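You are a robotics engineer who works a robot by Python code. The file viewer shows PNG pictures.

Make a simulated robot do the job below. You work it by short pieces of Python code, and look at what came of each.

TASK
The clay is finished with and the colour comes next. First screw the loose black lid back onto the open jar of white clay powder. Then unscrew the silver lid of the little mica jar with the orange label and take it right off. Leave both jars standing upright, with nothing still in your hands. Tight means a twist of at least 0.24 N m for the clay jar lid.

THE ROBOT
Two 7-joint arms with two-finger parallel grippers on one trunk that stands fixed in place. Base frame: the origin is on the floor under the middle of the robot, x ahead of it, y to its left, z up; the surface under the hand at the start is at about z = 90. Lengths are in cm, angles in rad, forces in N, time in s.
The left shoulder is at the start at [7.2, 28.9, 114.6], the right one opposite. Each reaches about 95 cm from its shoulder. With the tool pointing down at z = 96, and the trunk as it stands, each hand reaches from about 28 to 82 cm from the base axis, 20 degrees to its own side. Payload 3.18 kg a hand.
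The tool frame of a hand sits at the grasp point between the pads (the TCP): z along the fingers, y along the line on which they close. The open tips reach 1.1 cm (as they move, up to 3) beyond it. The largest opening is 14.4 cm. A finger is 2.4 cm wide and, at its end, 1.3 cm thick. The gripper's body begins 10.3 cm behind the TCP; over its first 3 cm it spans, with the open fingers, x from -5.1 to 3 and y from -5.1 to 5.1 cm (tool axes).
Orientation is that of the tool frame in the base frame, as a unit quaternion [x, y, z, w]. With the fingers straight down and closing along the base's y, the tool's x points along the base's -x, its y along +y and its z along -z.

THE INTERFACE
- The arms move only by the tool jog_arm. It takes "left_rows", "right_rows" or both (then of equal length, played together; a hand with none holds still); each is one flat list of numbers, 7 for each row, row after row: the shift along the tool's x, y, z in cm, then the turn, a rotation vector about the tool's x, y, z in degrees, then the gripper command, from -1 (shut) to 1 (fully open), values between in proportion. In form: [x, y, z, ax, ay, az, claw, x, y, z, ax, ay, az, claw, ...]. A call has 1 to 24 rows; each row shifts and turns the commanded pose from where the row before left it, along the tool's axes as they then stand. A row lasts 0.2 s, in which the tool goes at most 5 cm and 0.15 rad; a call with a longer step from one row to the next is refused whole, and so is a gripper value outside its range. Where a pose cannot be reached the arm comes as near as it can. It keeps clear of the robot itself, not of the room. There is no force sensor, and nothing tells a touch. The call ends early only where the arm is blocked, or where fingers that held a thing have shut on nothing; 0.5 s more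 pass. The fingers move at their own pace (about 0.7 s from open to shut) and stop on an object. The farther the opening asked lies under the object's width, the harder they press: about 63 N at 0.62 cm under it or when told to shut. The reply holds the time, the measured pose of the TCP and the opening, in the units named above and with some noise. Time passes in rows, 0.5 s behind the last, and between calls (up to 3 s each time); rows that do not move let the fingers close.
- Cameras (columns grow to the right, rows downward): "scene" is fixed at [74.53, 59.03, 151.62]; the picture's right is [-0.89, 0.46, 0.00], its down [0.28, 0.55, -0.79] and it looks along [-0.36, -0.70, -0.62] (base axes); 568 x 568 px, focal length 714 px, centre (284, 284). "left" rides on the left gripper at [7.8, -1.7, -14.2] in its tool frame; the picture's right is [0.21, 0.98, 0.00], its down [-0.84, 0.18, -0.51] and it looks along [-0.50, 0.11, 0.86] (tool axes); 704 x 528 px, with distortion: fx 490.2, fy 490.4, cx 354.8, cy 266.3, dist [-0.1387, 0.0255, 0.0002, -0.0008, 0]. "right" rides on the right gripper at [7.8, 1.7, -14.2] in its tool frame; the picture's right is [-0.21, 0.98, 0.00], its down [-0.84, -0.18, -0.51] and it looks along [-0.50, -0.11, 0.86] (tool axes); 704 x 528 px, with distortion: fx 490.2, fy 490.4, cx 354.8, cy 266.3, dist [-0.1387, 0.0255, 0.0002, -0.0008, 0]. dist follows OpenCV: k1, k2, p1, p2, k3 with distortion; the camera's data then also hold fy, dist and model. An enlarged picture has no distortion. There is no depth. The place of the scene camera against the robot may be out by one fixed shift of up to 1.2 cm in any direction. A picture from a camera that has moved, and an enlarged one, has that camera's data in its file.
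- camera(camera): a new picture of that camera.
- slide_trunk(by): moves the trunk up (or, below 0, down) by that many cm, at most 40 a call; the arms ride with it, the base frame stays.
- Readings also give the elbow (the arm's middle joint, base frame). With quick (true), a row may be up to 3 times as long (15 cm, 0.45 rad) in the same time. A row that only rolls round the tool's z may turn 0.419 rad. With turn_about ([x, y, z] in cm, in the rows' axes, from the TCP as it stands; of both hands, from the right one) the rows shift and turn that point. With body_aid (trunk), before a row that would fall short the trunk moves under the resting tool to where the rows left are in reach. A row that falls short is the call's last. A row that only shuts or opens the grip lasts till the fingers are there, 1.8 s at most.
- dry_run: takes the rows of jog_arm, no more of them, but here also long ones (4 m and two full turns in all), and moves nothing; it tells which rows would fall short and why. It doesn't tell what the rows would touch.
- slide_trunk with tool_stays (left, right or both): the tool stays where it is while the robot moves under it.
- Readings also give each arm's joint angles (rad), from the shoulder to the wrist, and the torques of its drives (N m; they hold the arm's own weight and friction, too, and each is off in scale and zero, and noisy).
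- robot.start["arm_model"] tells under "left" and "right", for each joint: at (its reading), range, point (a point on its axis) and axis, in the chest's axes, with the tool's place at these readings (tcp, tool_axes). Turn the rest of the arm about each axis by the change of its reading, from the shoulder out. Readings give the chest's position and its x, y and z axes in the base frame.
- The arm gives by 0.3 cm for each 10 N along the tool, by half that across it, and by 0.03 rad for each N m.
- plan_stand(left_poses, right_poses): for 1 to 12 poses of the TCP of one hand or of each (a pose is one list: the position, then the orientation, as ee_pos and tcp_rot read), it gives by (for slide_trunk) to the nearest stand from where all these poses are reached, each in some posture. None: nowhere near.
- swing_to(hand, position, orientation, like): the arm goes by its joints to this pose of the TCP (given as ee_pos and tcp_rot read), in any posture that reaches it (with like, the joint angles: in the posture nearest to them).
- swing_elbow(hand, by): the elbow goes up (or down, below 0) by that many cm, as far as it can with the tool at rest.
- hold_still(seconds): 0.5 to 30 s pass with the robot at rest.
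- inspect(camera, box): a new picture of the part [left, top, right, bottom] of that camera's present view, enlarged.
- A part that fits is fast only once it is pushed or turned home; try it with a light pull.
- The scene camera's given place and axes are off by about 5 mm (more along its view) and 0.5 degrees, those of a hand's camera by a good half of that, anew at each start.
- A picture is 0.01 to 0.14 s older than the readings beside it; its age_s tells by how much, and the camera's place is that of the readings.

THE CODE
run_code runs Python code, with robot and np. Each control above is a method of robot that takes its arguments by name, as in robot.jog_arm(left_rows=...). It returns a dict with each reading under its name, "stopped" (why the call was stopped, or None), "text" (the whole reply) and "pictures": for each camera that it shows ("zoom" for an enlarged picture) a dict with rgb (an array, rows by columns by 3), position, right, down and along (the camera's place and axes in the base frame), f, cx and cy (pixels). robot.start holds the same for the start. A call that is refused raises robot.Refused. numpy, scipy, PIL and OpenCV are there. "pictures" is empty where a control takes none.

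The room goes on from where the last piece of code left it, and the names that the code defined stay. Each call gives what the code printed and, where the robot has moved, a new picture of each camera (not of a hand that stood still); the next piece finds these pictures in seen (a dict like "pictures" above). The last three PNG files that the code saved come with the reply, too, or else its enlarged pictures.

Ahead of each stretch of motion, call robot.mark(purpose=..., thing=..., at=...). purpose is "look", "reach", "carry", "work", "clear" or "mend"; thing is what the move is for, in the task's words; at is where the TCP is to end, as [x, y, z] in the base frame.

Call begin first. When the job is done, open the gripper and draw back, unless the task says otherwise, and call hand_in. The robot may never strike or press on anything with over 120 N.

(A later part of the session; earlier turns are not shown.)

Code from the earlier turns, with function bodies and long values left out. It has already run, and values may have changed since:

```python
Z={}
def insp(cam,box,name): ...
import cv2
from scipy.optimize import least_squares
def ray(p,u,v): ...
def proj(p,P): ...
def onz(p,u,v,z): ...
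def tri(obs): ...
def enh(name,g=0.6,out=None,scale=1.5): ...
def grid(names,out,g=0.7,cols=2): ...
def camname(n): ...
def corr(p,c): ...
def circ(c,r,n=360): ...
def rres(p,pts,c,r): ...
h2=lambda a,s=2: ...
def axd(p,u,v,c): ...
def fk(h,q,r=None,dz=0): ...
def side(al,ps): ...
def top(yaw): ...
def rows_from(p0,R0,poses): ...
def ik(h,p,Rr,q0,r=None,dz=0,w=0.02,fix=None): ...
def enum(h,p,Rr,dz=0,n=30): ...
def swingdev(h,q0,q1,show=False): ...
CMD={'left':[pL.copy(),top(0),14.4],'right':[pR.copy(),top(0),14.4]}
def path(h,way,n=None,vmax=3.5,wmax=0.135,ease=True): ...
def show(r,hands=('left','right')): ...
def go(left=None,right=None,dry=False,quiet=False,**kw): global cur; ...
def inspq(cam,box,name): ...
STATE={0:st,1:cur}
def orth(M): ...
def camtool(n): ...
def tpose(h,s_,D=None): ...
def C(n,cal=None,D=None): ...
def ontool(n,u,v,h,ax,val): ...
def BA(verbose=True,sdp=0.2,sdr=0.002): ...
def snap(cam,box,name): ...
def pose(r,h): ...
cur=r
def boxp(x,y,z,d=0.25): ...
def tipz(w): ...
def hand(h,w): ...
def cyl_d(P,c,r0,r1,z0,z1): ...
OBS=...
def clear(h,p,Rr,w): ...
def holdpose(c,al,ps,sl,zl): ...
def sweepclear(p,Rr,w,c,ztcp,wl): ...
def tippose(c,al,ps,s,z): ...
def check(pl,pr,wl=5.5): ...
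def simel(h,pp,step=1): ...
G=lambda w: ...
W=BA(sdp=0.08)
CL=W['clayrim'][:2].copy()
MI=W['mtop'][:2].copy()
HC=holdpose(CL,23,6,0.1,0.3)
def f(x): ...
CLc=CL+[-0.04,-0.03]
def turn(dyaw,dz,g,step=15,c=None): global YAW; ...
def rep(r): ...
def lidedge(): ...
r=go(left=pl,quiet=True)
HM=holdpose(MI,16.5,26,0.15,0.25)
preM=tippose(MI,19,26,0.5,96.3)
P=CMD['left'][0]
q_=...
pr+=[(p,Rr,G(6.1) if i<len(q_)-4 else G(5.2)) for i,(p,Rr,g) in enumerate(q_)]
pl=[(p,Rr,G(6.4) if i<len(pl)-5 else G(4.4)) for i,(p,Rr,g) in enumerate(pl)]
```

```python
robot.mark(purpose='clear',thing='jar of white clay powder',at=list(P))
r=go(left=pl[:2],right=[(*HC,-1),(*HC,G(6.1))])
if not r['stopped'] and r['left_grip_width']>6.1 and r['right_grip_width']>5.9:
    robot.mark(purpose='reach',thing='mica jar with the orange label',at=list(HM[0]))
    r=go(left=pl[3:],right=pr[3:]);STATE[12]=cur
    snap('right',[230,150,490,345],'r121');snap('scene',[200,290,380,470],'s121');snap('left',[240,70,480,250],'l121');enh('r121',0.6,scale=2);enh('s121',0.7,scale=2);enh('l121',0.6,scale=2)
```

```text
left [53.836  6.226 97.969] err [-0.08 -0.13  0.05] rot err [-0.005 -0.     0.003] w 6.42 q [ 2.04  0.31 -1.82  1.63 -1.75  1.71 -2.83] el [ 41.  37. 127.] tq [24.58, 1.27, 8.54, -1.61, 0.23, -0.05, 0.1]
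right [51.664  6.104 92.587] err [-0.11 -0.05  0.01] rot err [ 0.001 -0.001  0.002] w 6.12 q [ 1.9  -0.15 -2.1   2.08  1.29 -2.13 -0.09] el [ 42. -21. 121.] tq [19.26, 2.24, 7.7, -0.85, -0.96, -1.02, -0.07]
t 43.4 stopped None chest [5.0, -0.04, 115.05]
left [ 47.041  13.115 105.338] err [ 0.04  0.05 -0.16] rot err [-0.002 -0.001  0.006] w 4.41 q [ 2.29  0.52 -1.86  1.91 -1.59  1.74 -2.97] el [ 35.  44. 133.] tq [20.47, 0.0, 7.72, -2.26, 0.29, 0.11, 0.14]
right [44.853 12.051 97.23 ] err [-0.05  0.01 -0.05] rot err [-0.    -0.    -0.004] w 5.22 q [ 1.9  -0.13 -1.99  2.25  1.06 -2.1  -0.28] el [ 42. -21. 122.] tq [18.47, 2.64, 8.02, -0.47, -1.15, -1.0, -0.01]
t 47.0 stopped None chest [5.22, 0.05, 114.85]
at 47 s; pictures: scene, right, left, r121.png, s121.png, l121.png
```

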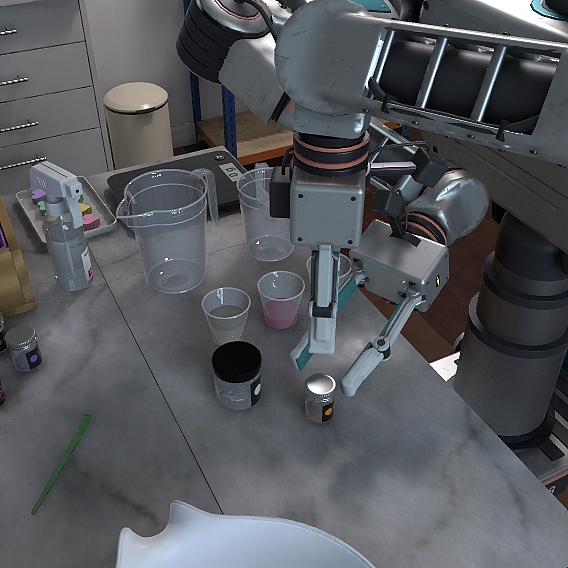

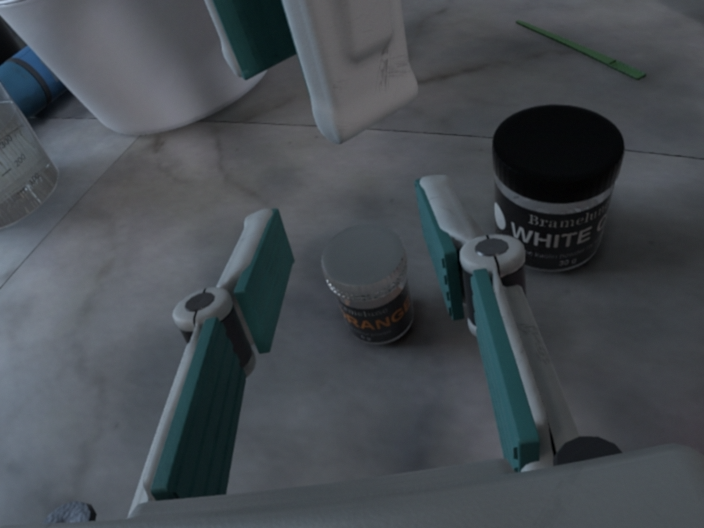

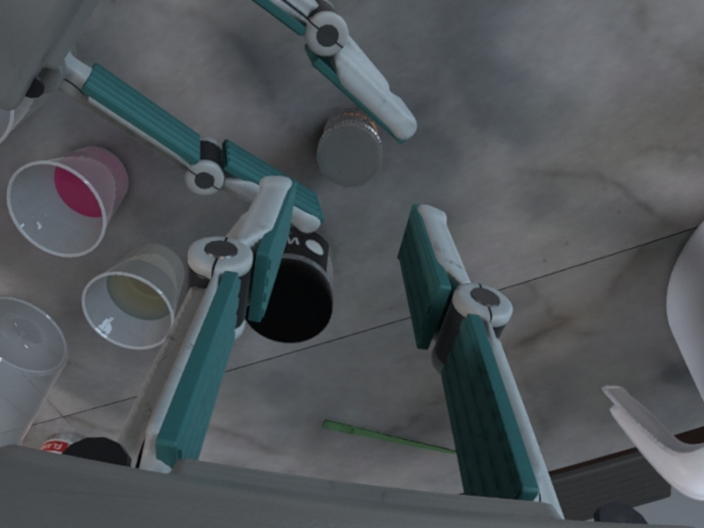

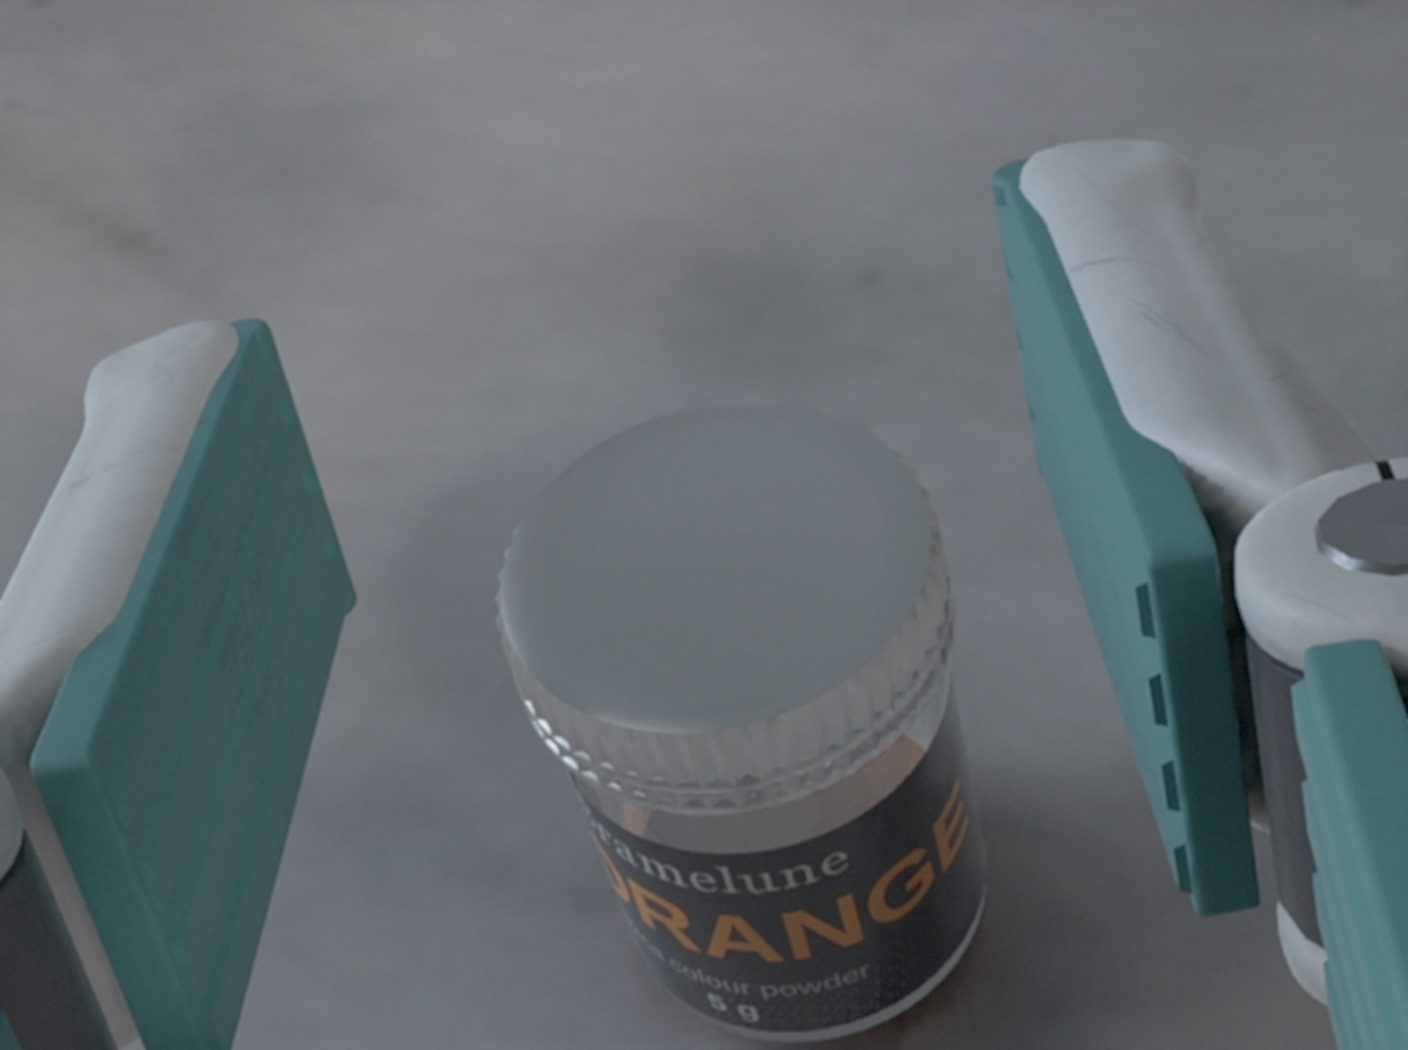

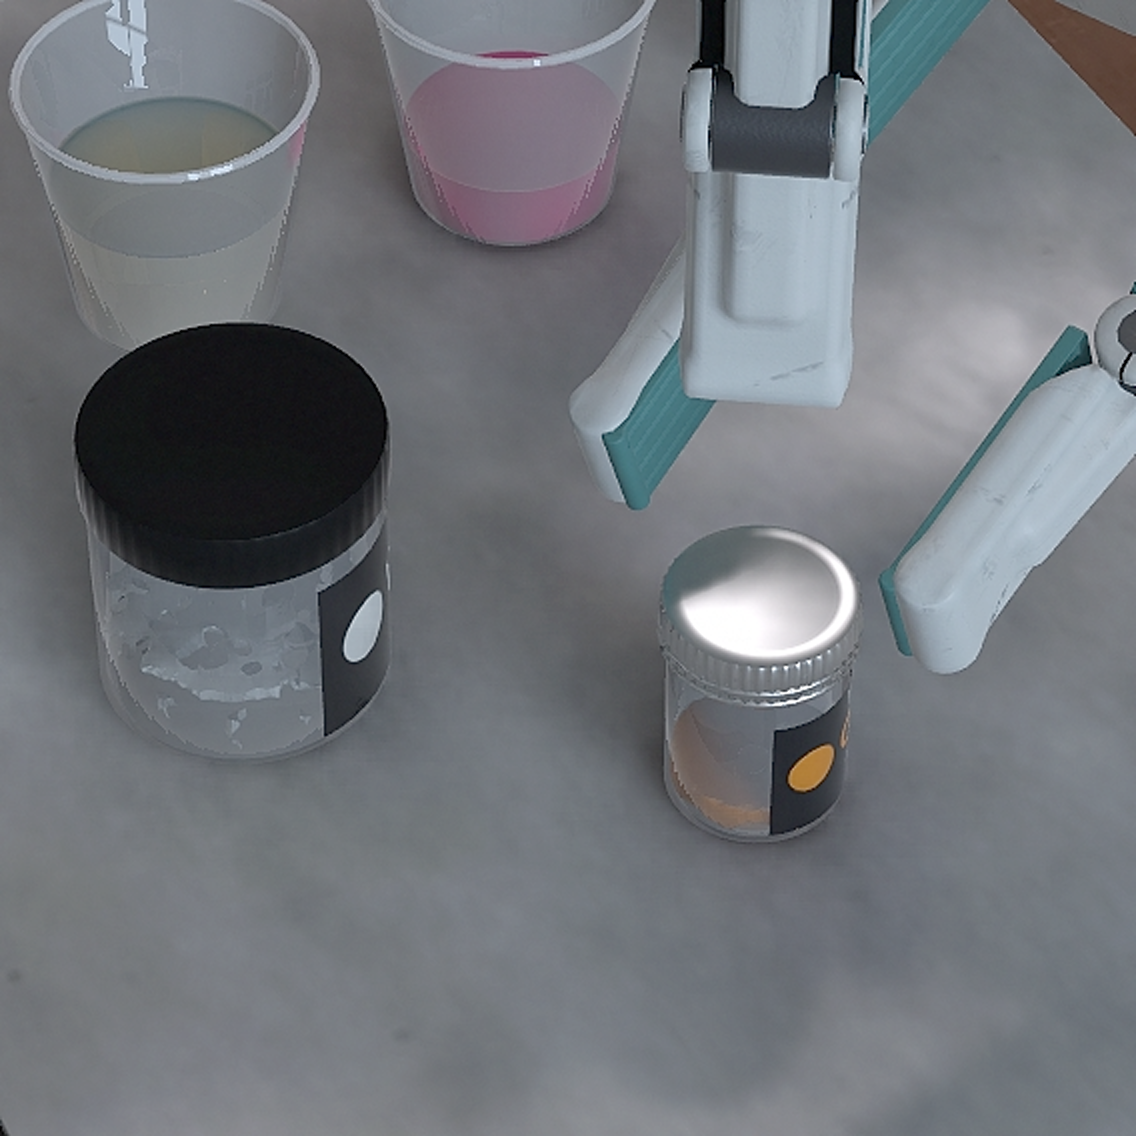

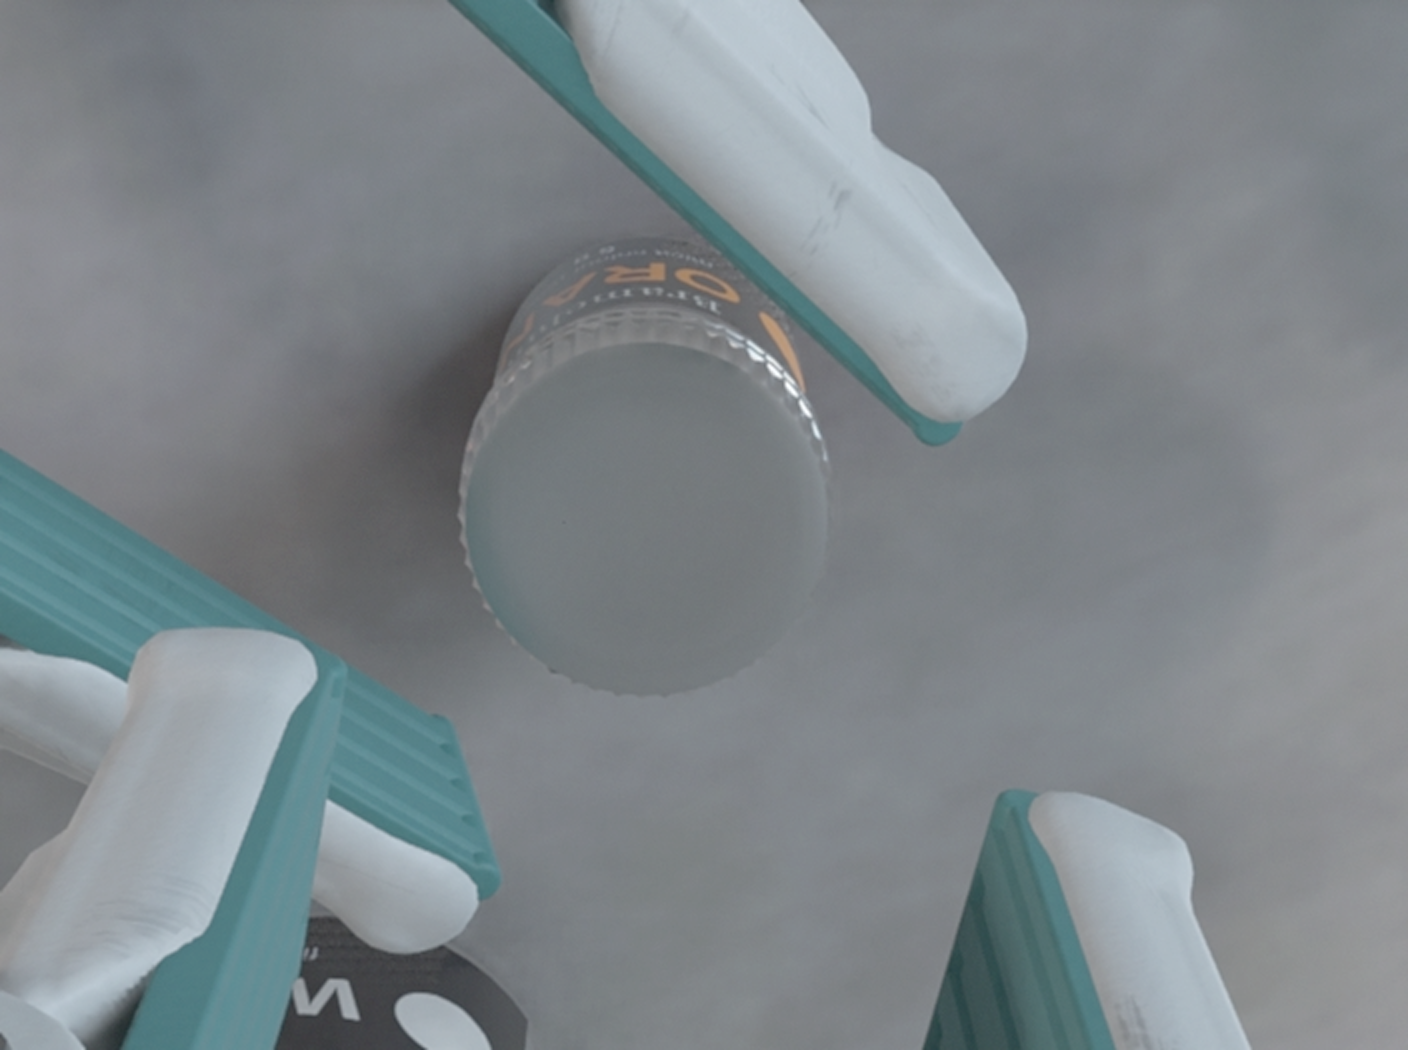

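```python
print('left',onz(C('l121'),646/2,519/2,94.68),'right',onz(C('r121'),720/2,567/2,94.68),'scene',onz(C('s121'),761/2,596/2,94.68),MI)
print('right tips by scene',ontool('s121',622/2,436/2,'right',0,1.2),ontool('s121',647/2,509/2,'right',0,-1.2),'tri',tri([(C('s121'),622/2,436/2),(C('l121'),503/2,883/2),(C('r121'),990/2,168/2)]),CMD['right'][0]+CMD['right'][1].apply([1.2,2.6,3.0]))
print('lid low',least_squares(lambda x:rres(C('r121'),h2([(715,814),(640,803),(800,797),(880,752)]),np.r_[MI,x[0]],1.77),[93.8]).x,'jar bottom',least_squares(lambda x:rres(C('r121'),h2([(785,1043),(720,1030),(880,1020),(950,965)]),np.r_[MI,x[0]],1.62),[90.3]).x)
q_=path('right',[(*HM,5.2)],vmax=0.8)
pr=[(p,Rr,G(5.2 if i<4 else 4.2)) for i,(p,Rr,g) in enumerate(q_)]+[(*HM,G(3.7)),(*HM,G(3.0)),(*HM,G(3.0)),(*HM,-1)]
q_=path('left',[([*MI,98.6],top(-30),4.4)],n=len(pr))
pl=[(p,Rr,G(4.4)) for p,Rr,g in q_]
check(pl,pr,wl=3);go(left=pl,right=pr,dry=True);simel('right',pr,4)
```

```text
left [46.967 13.1   94.68 ] right [47.129 13.018 94.68 ] scene [47.029 13.016 94.68 ] [47.002 13.066]
right tips by scene [1.2  2.62 2.75] [-1.2   2.58  2.82] tri (array([48.74, 11.06, 97.53]), [0.02, 0.04, 0.04]) [48.942 11.12  97.435]
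lid low [94.053] jar bottom [90.497]
0 [ 47.   13.1 105.3] [44.9 12.  97.1] 5.2 hands 3.3 {'clay': 3.07, 'mica': 0.85, 'table': 4.95, 'jug': 14.5, 'cup0': 8.87, 'cup1': 6.04, 'cup2': 4.51}
1 [ 47.   13.1 104.9] [44.9 12.  96.6] 5.2 hands 3.4 {'clay': 3.0, 'mica': 0.81, 'table': 4.46, 'jug': 14.55, 'cup0': 8.84, 'cup1': 5.85, 'cup2': 4.12}
2 [ 47.   13.1 104.2] [44.9 12.  95.8] 5.2 hands 3.5 {'clay': 2.93, 'mica': 0.8, 'table': 3.76, 'jug': 14.6, 'cup0': 8.82, 'cup1': 5.66, 'cup2': 3.61}
3 [ 47.   13.1 103.6] [44.9 12.  95.1] 5.2 hands 3.6 {'clay': 2.94, 'mica': 0.81, 'table': 3.06, 'jug': 14.54, 'cup0': 8.79, 'cup1': 5.56, 'cup2': 3.19}
4 [ 47.   13.1 103. ] [44.9 12.  94.4] 4.2 hands 3.6 {'clay': 3.41, 'mica': 0.3, 'table': 2.36, 'jug': 14.49, 'cup0': 9.28, 'cup1': 5.5, 'cup2': 2.89}
5 [ 47.   13.1 102.4] [44.9 12.  93.7] 4.2 hands 3.7 {'clay': 3.42, 'mica': 0.32, 'table': 1.65, 'jug': 14.52, 'cup0': 9.26, 'cup1': 5.44, 'cup2': 2.77}
6 [ 47.   13.1 101.7] [44.9 12.  93. ] 4.2 hands 3.8 {'clay': 3.43, 'mica': 0.35, 'table': 0.95, 'jug': 14.61, 'cup0': 9.32, 'cup1': 5.39, 'cup2': 2.77}
7 [ 47.   13.1 101.1] [44.9 12.  92.5] 4.2 hands 3.7 {'clay': 3.44, 'mica': 0.37, 'table': 0.46, 'jug': 14.7, 'cup0': 9.4, 'cup1': 5.35, 'cup2': 2.77}
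8 [ 47.   13.1 100.5] [44.9 12.  92.3] 4.2 hands 3.3 {'clay': 3.45, 'mica': 0.37, 'table': 0.25, 'jug': 14.74, 'cup0': 9.44, 'cup1': 5.34, 'cup2': 2.77}
9 [47.  13.1 99.9] [44.9 12.  92.3] 3.7 hands 2.7 {'clay': 3.67, 'mica': 0.13, 'table': 0.25, 'jug': 14.73, 'cup0': 9.69, 'cup1': 5.34, 'cup2': 2.77}
10 [47.  13.1 99.2] [44.9 12.  92.3] 3.0 hands 2.0 {'clay': 4.01, 'mica': -0.22, 'table': 0.26, 'jug': 14.72, 'cup0': 10.04, 'cup1': 5.34, 'cup2': 2.77}
11 [47.  13.1 98.8] [44.9 12.  92.3] 3.0 hands 1.7 {'clay': 4.01, 'mica': -0.22, 'table': 0.26, 'jug': 14.72, 'cup0': 10.04, 'cup1': 5.34, 'cup2': 2.77}
12 [47.  13.1 98.6] [44.9 12.  92.3] 0.0 hands 1.4 {'clay': 5.5, 'mica': -1.71, 'table': 0.34, 'jug': 14.71, 'cup0': 11.09, 'cup1': 5.34, 'cup2': 2.77}
13 rows: every row is in reach
0 [44.9 12.  97.1] [ 1.9  -0.13 -2.    2.25  1.05 -2.09 -0.28] [ 42. -21. 121.] 0.0
4 [44.9 12.  94.4] [ 1.84 -0.16 -2.07  2.23  0.99 -2.13 -0.22] [ 42. -20. 119.] 0.0
8 [44.9 12.  92.3] [ 1.8  -0.18 -2.13  2.2   0.94 -2.16 -0.18] [ 42. -20. 117.] 0.0
12 [44.9 12.  92.3] [ 1.8  -0.18 -2.13  2.2   0.94 -2.16 -0.18] [ 42. -20. 117.] 0.0
at 47 s; pictures: scene
```

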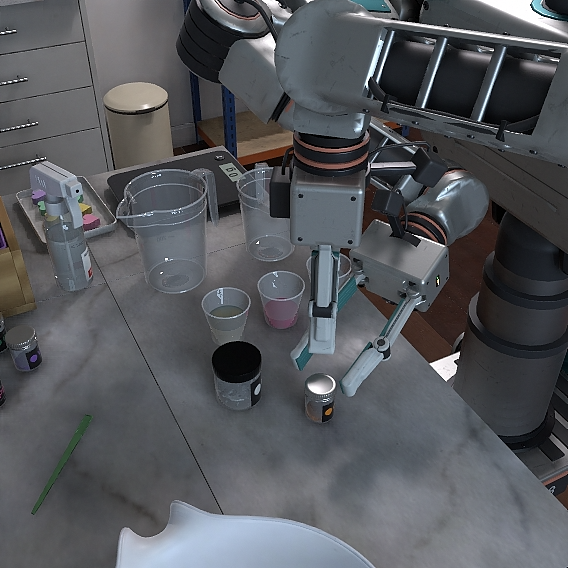

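```python
MI2=MI+[0.02,-0.03]
HM=holdpose(MI2,16.5,26,0.25,0.28)
q_=path('right',[(*HM,5.2)],vmax=0.8)
pr=[(p,Rr,G(5.2 if i<4 else 4.2)) for i,(p,Rr,g) in enumerate(q_)]+[(*HM,G(3.7)),(*HM,G(3.0)),(*HM,G(3.0)),(*HM,-1)]
pl=[(p,Rr,G(4.4)) for p,Rr,g in path('left',[([*MI,98.2],top(-30),4.4)],n=len(pr))]
robot.mark(purpose='reach',thing='mica jar with the orange label',at=list(HM[0]))
r=go(left=pl,right=pr);STATE[13]=cur
snap('right',[230,110,490,305],'r131');snap('scene',[265,335,385,455],'s131');snap('left',[240,110,480,290],'l131');enh('r131',0.6,scale=2);enh('s131',0.7,scale=2);enh('l131',0.6,scale=2)
```

```text
left [46.984 13.069 98.198] err [-0.02  0.   -0.  ] rot err [ 0.     0.001 -0.003] w 4.41 q [ 2.17  0.52 -1.9   1.98 -1.68  1.61 -2.81] el [ 37.  44. 130.] tq [20.25, -0.01, 8.0, -1.64, 0.1, -0.16, 0.17]
right [44.948 12.043 92.218] err [-0.02  0.01 -0.07] rot err [-0.001 -0.002 -0.004] w 3.19 q [ 1.79 -0.18 -2.13  2.19  0.94 -2.17 -0.19] el [ 43. -20. 117.] tq [18.0, 0.3, 8.1, 0.46, -0.99, -1.05, 0.03]
t 50.0 stopped None chest [5.19, 0.06, 114.86]
at 50 s; pictures: scene, right, left, r131.png, s131.png, l131.png
```

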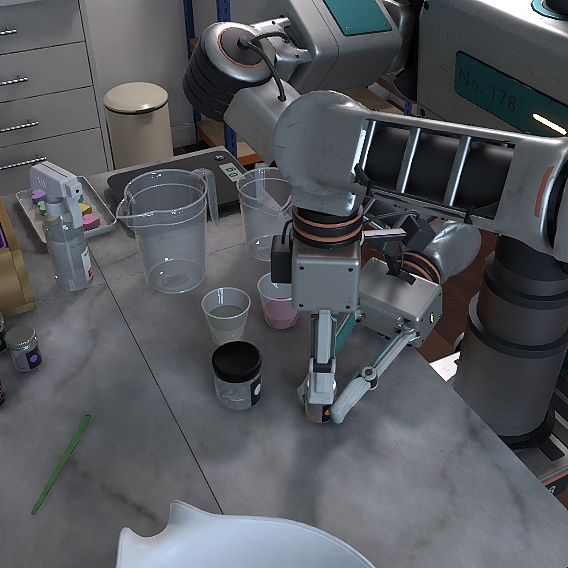

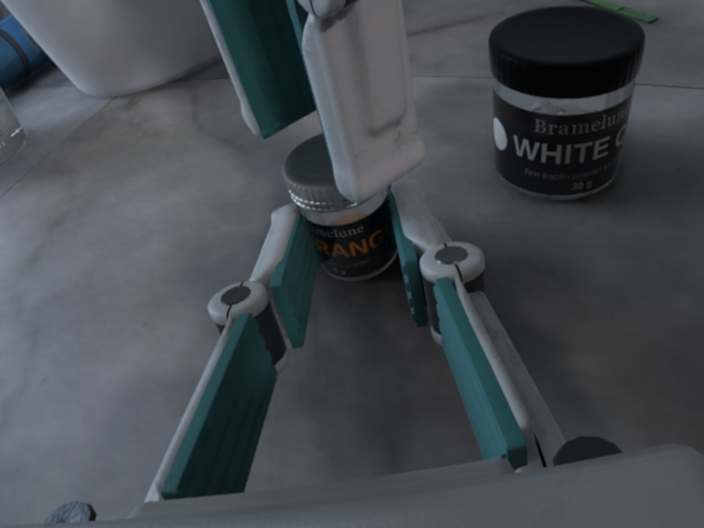

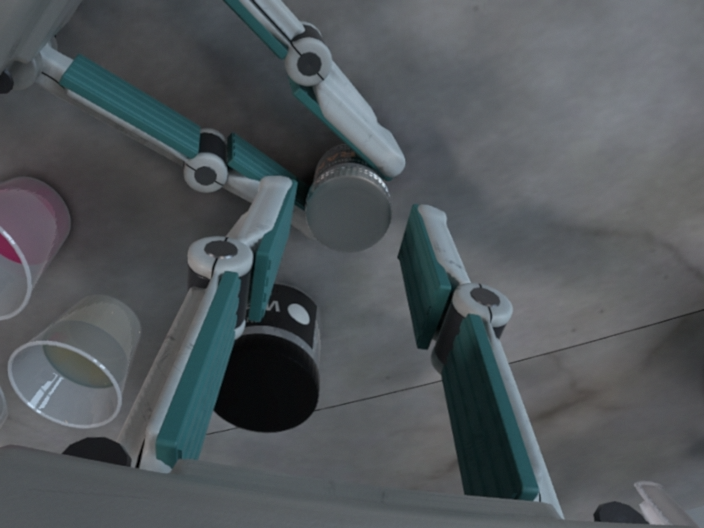

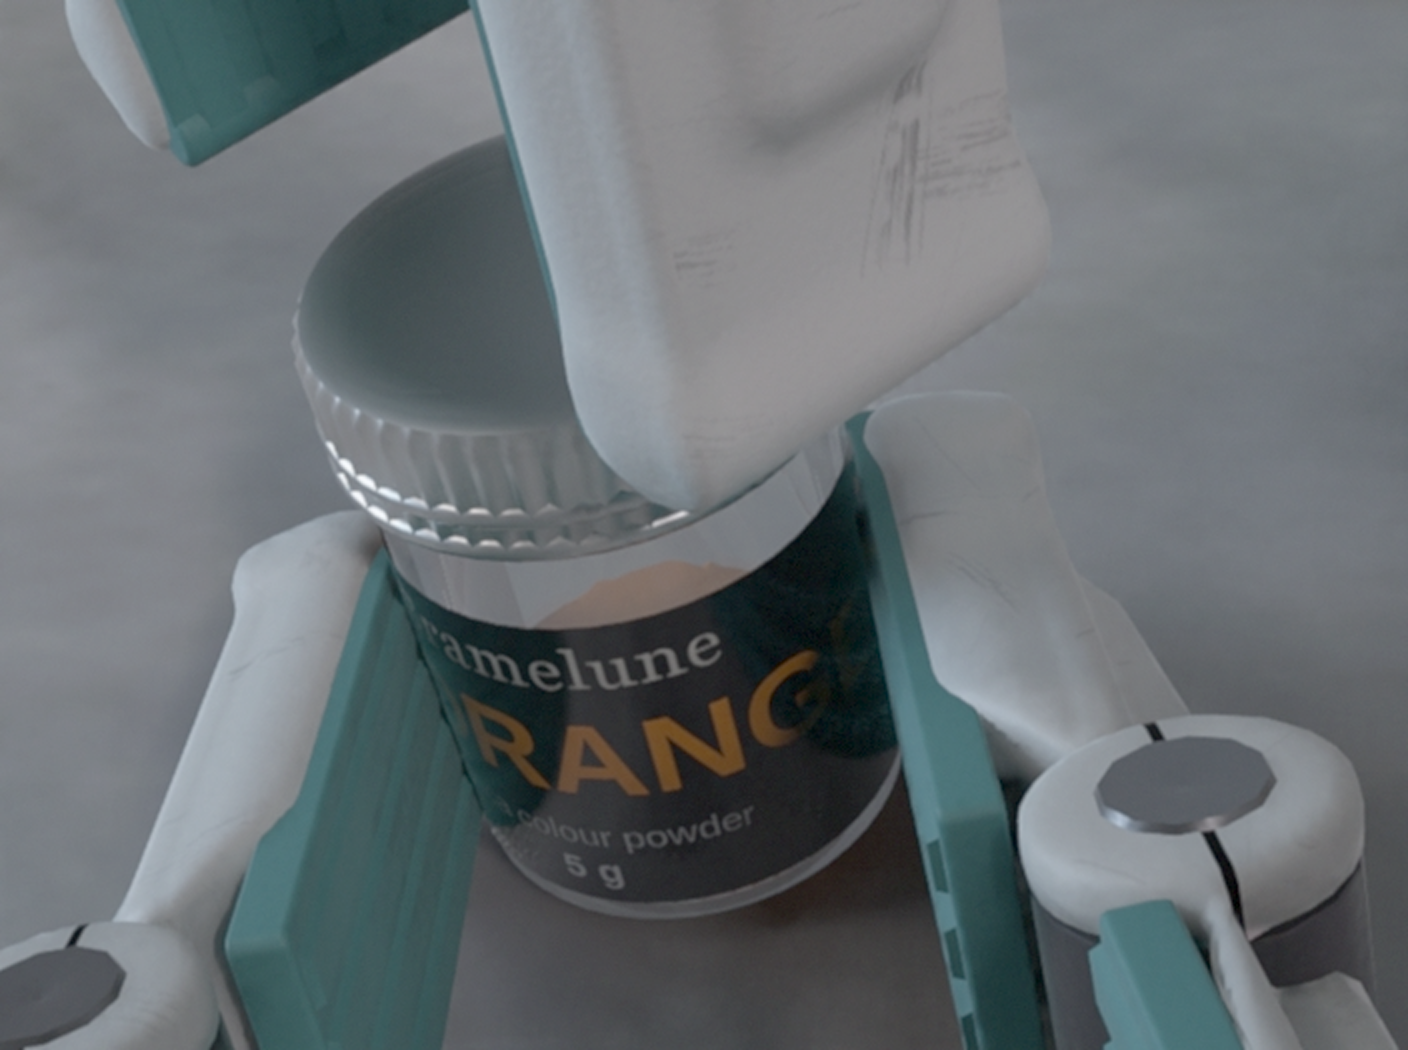

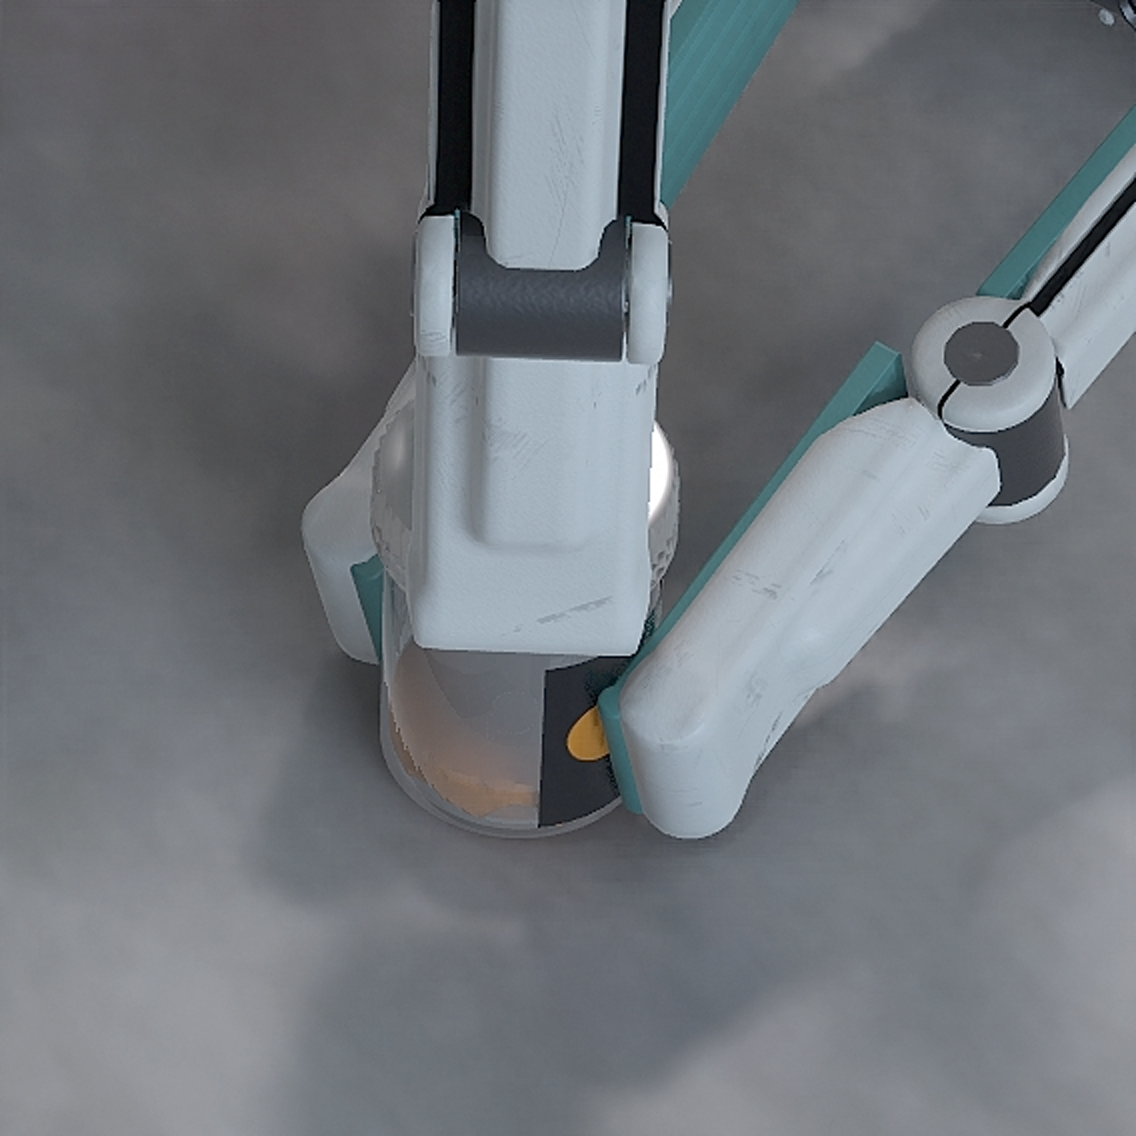

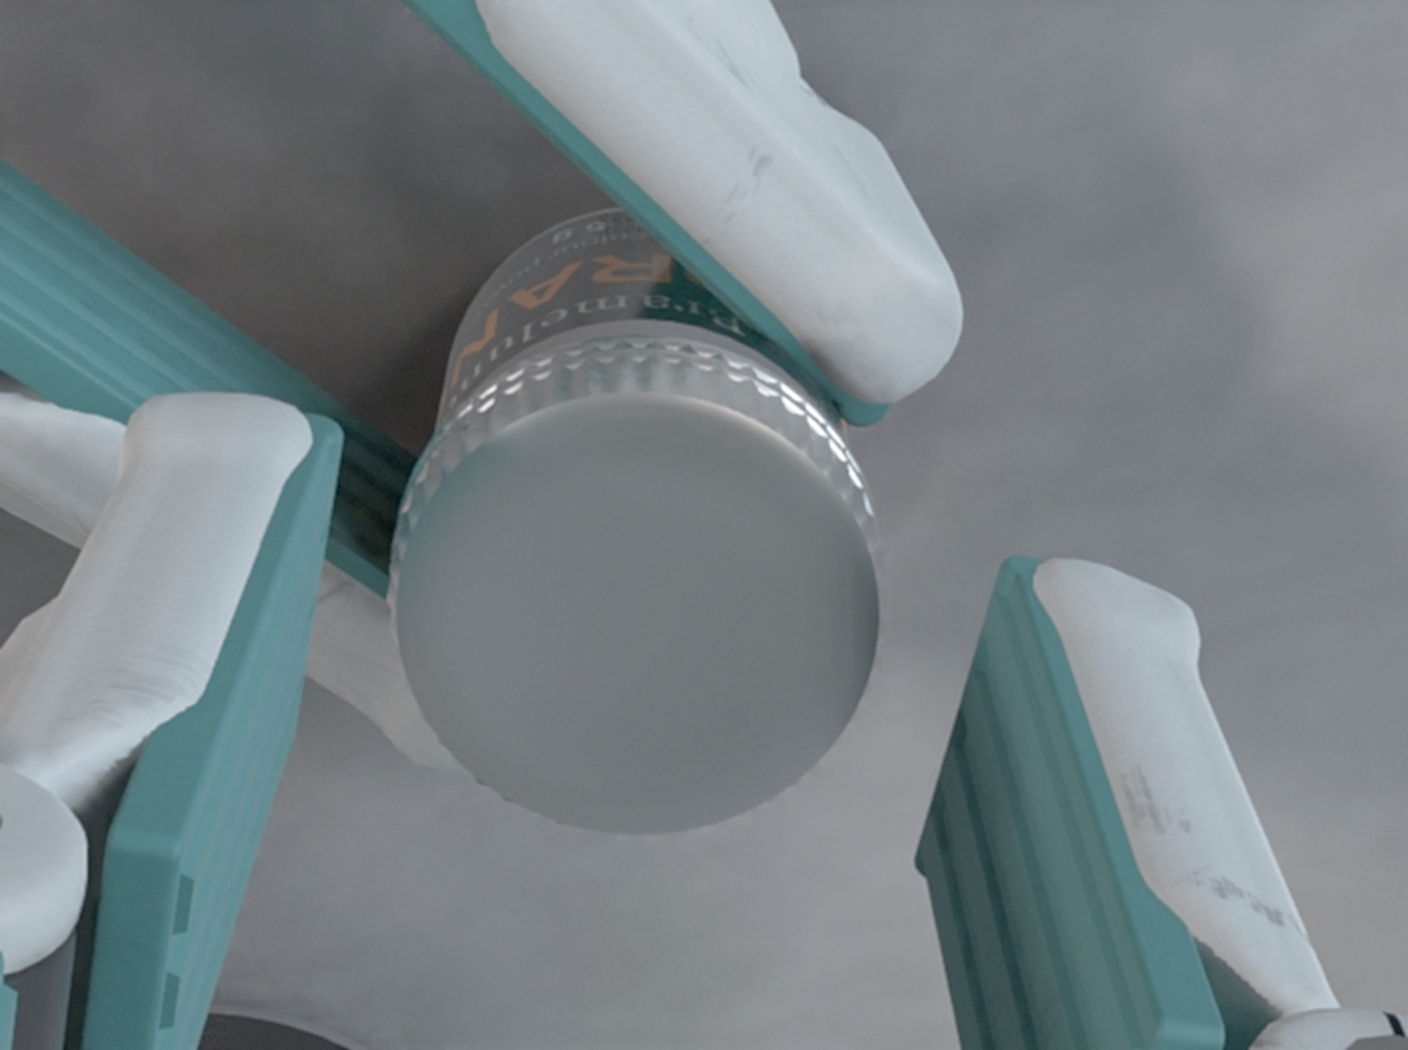

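```python
c=onz(C('l131'),639/2,614/2,94.68);print('lid centre',c,'hand',pose(cur,'left')[0],'scene sil',axd(C('s131'),370/2,510/2,MI),axd(C('s131'),680/2,510/2,MI))
print('left tip by right cam',ontool('r131',188/2,170/2,'left',0,1.2))
if np.linalg.norm(c[:2]-MI)<0.2:
    MIc=(c[:2]+MI)/2;P=np.r_[MIc,96.97]
    pl=[(np.r_[MIc,97.8],top(-32),G(4.0)),(np.r_[MIc,97.25],top(-35),G(4.0)),(P,top(-36),G(4.0)),(P,top(-36),G(4.0)),(P,top(-36),-1)]
    robot.mark(purpose='reach',thing='silver lid',at=list(P))
    r=go(left=pl,quiet=True);YAW=-36.;rep(r);STATE[14]=cur;snap('right',[230,110,490,305],'r141');enh('r141',0.6,scale=2)
    if 3.3<r['left_grip_width']<3.7 and not r['stopped']:
        robot.mark(purpose='work',thing='silver lid',at=list(P+[0,0,0.4]))
        r=turn(96,0.15,-1,step=8);STATE[15]=cur
        snap('right',[230,110,490,305],'r151');enh('r151',0.6,scale=2);snap('left',[240,110,480,290],'l151');enh('l151',0.6,scale=2)
```

```text
lid centre [46.934 13.069 94.68 ] hand [46.984 13.069 98.198] scene sil -1.8201883895522677 1.7304243384169489
left tip by right cam [1.2  2.15 2.8 ]
yaw -36.0 L [46.92 13.16 96.89] cmd z 96.97 roterr [0.002 0.001 0.003] w 3.42 j7 -2.887 tq [21.03, -0.79, 7.95, -1.73, 0.19, -0.04, 0.13] 
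    R [44.95 12.04 92.22] [-0.001 -0.002 -0.004] 3.19 [18.35, 1.1, 8.2, 0.31, -1.01, -1.16, 0.01] None
yaw 60.0 L [46.92 12.97 97.  ] cmd z 97.12 roterr [-0.001  0.001  0.003] w 3.42 j7 -1.22 tq [20.52, 0.09, 8.04, -1.39, 0.15, 0.22, 0.19] 
    R [44.86 12.   92.15] [-0.004 -0.001 -0.   ] 3.19 [18.18, 1.02, 8.02, 0.47, -0.91, -1.16, 0.04] None
at 55 s; pictures: scene, left, r141.png, r151.png, l151.png
```

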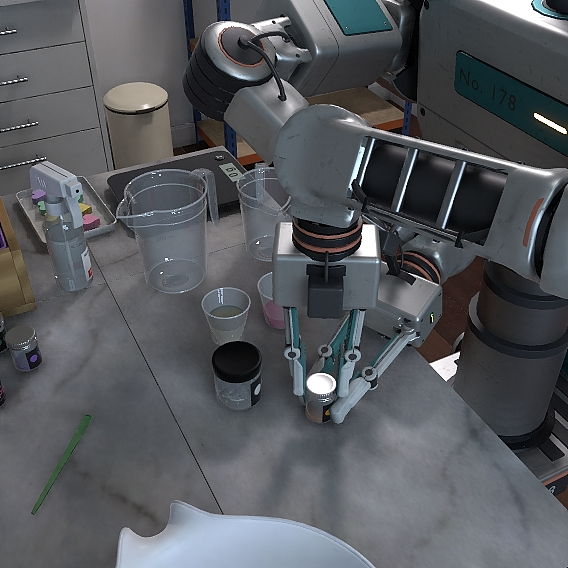

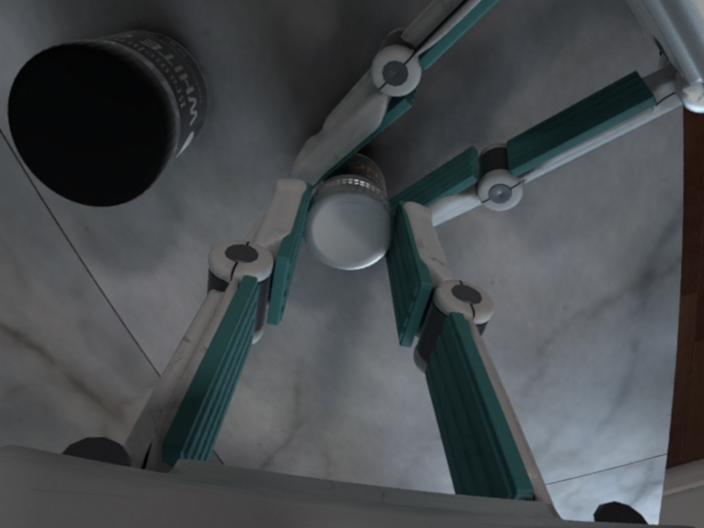

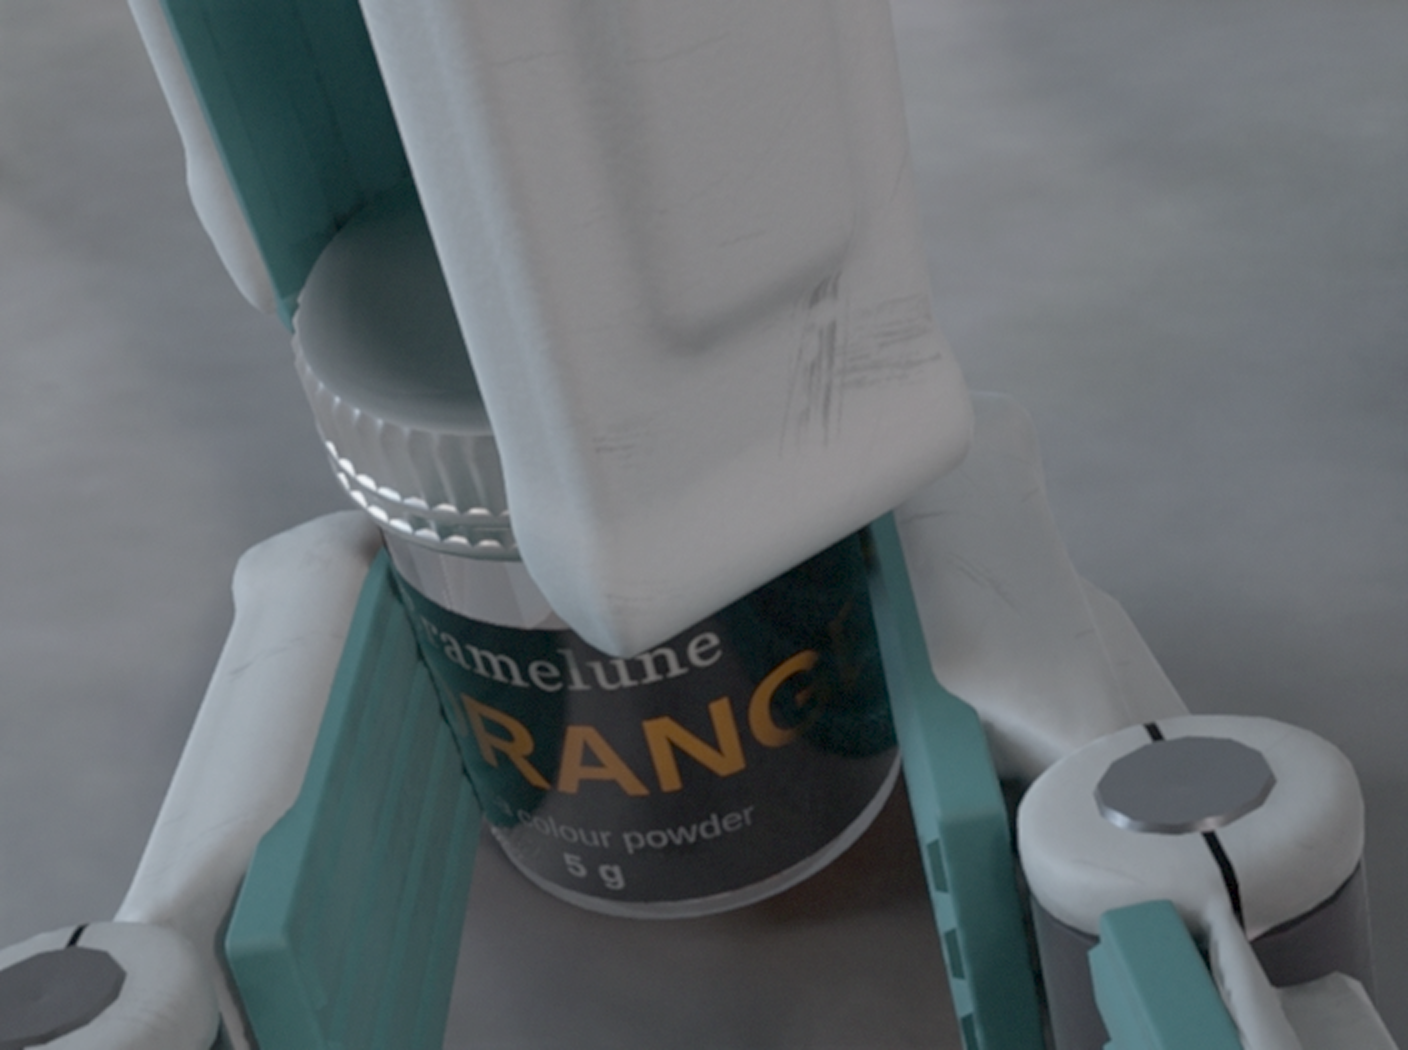

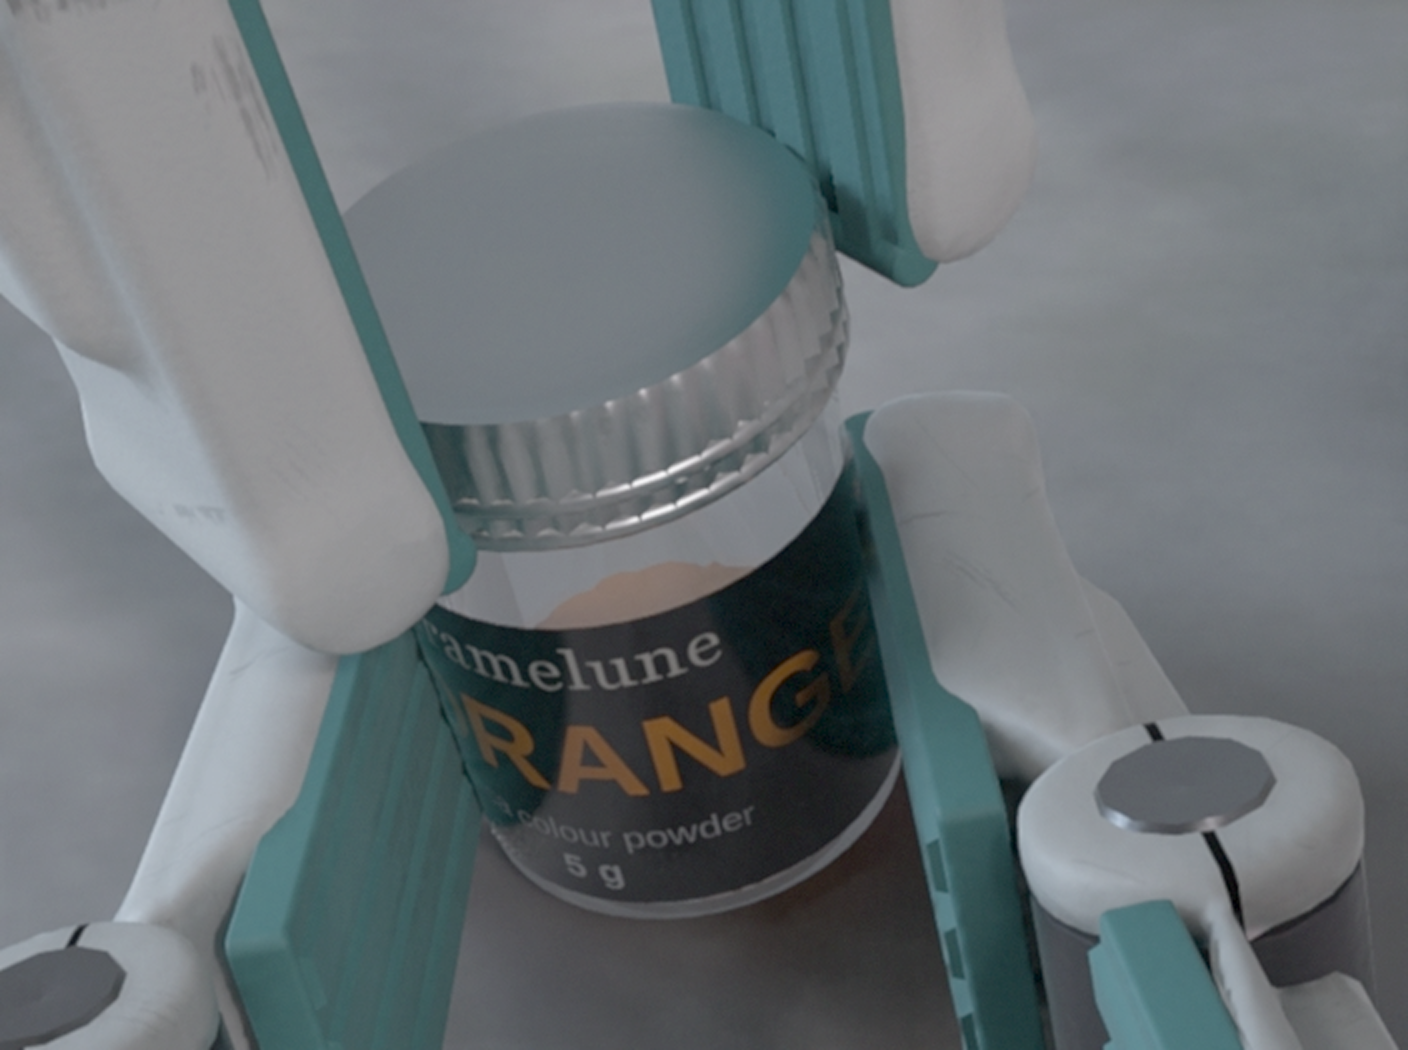

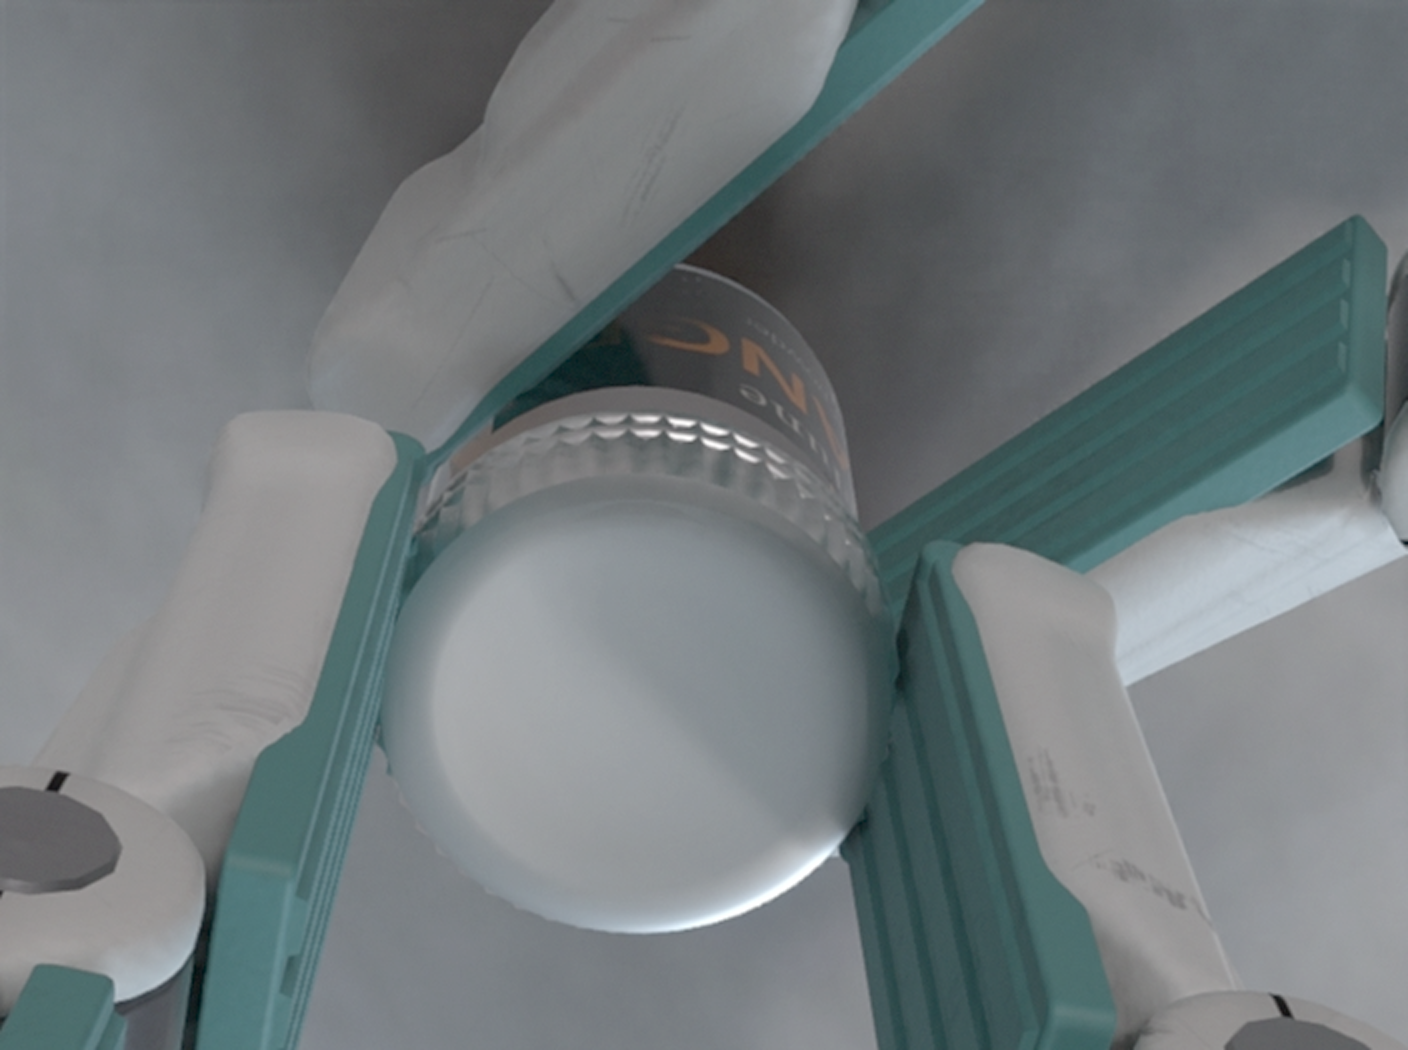

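```python
print([l for l in cur['text'].split('\n') if 'allow' in l])
robot.mark(purpose='work',thing='silver lid',at=[*MIc,97.6])
r=turn(200,0.22,-1,step=8.4)
al=[l for l in cur['text'].split('\n') if 'left joints allow' in l];print(al)
STATE[16]=cur;snap('right',[230,110,490,305],'r161');enh('r161',0.6,scale=2)
room=np.degrees(2.95-r['left_joint angles'][6]);print('room',room)
if not r['stopped']:
    r=turn(float(np.floor(room)),0.28,-1,step=8.4)
    print([l for l in cur['text'].split('\n') if 'allow' in l])
    STATE[17]=cur;snap('right',[230,110,490,305],'r171');enh('r171',0.6,scale=2);snap('scene',[265,335,385,455],'s171');enh('s171',0.7,scale=2)
```

```text
["left joints allow a turn about the tool's z of: [1.745, -4.712]"]
yaw 260.0 L [47.02 12.98 97.21] cmd z 97.34 roterr [ 0.001 -0.004  0.004] w 3.42 j7 2.21 tq [21.22, -0.13, 9.03, -0.58, 0.49, 0.07, 0.18] 
    R [44.91 11.86 92.21] [-0.001 -0.003 -0.003] 3.19 [18.62, 0.87, 8.43, 0.17, -0.92, -0.92, -0.01] None
["left joints allow a turn about the tool's z of: [5.236, -1.396]"]
room 42.39887683968093
yaw 302.0 L [46.95 12.95 97.44] cmd z 97.62 roterr [ 0.004 -0.005 -0.004] w 3.42 j7 2.904 tq [23.24, -0.01, 10.57, -0.57, 0.39, 0.04, 0.22] 
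    R [44.92 11.92 92.36] [ 0.    -0.008 -0.001] 3.19 [16.97, -0.07, 6.39, 0.66, -0.19, -0.05, -0.05] None
["left joints allow a turn about the tool's z of: [5.934, -0.524]"]
at 61 s; pictures: scene, left, r161.png, r171.png, s171.png
```

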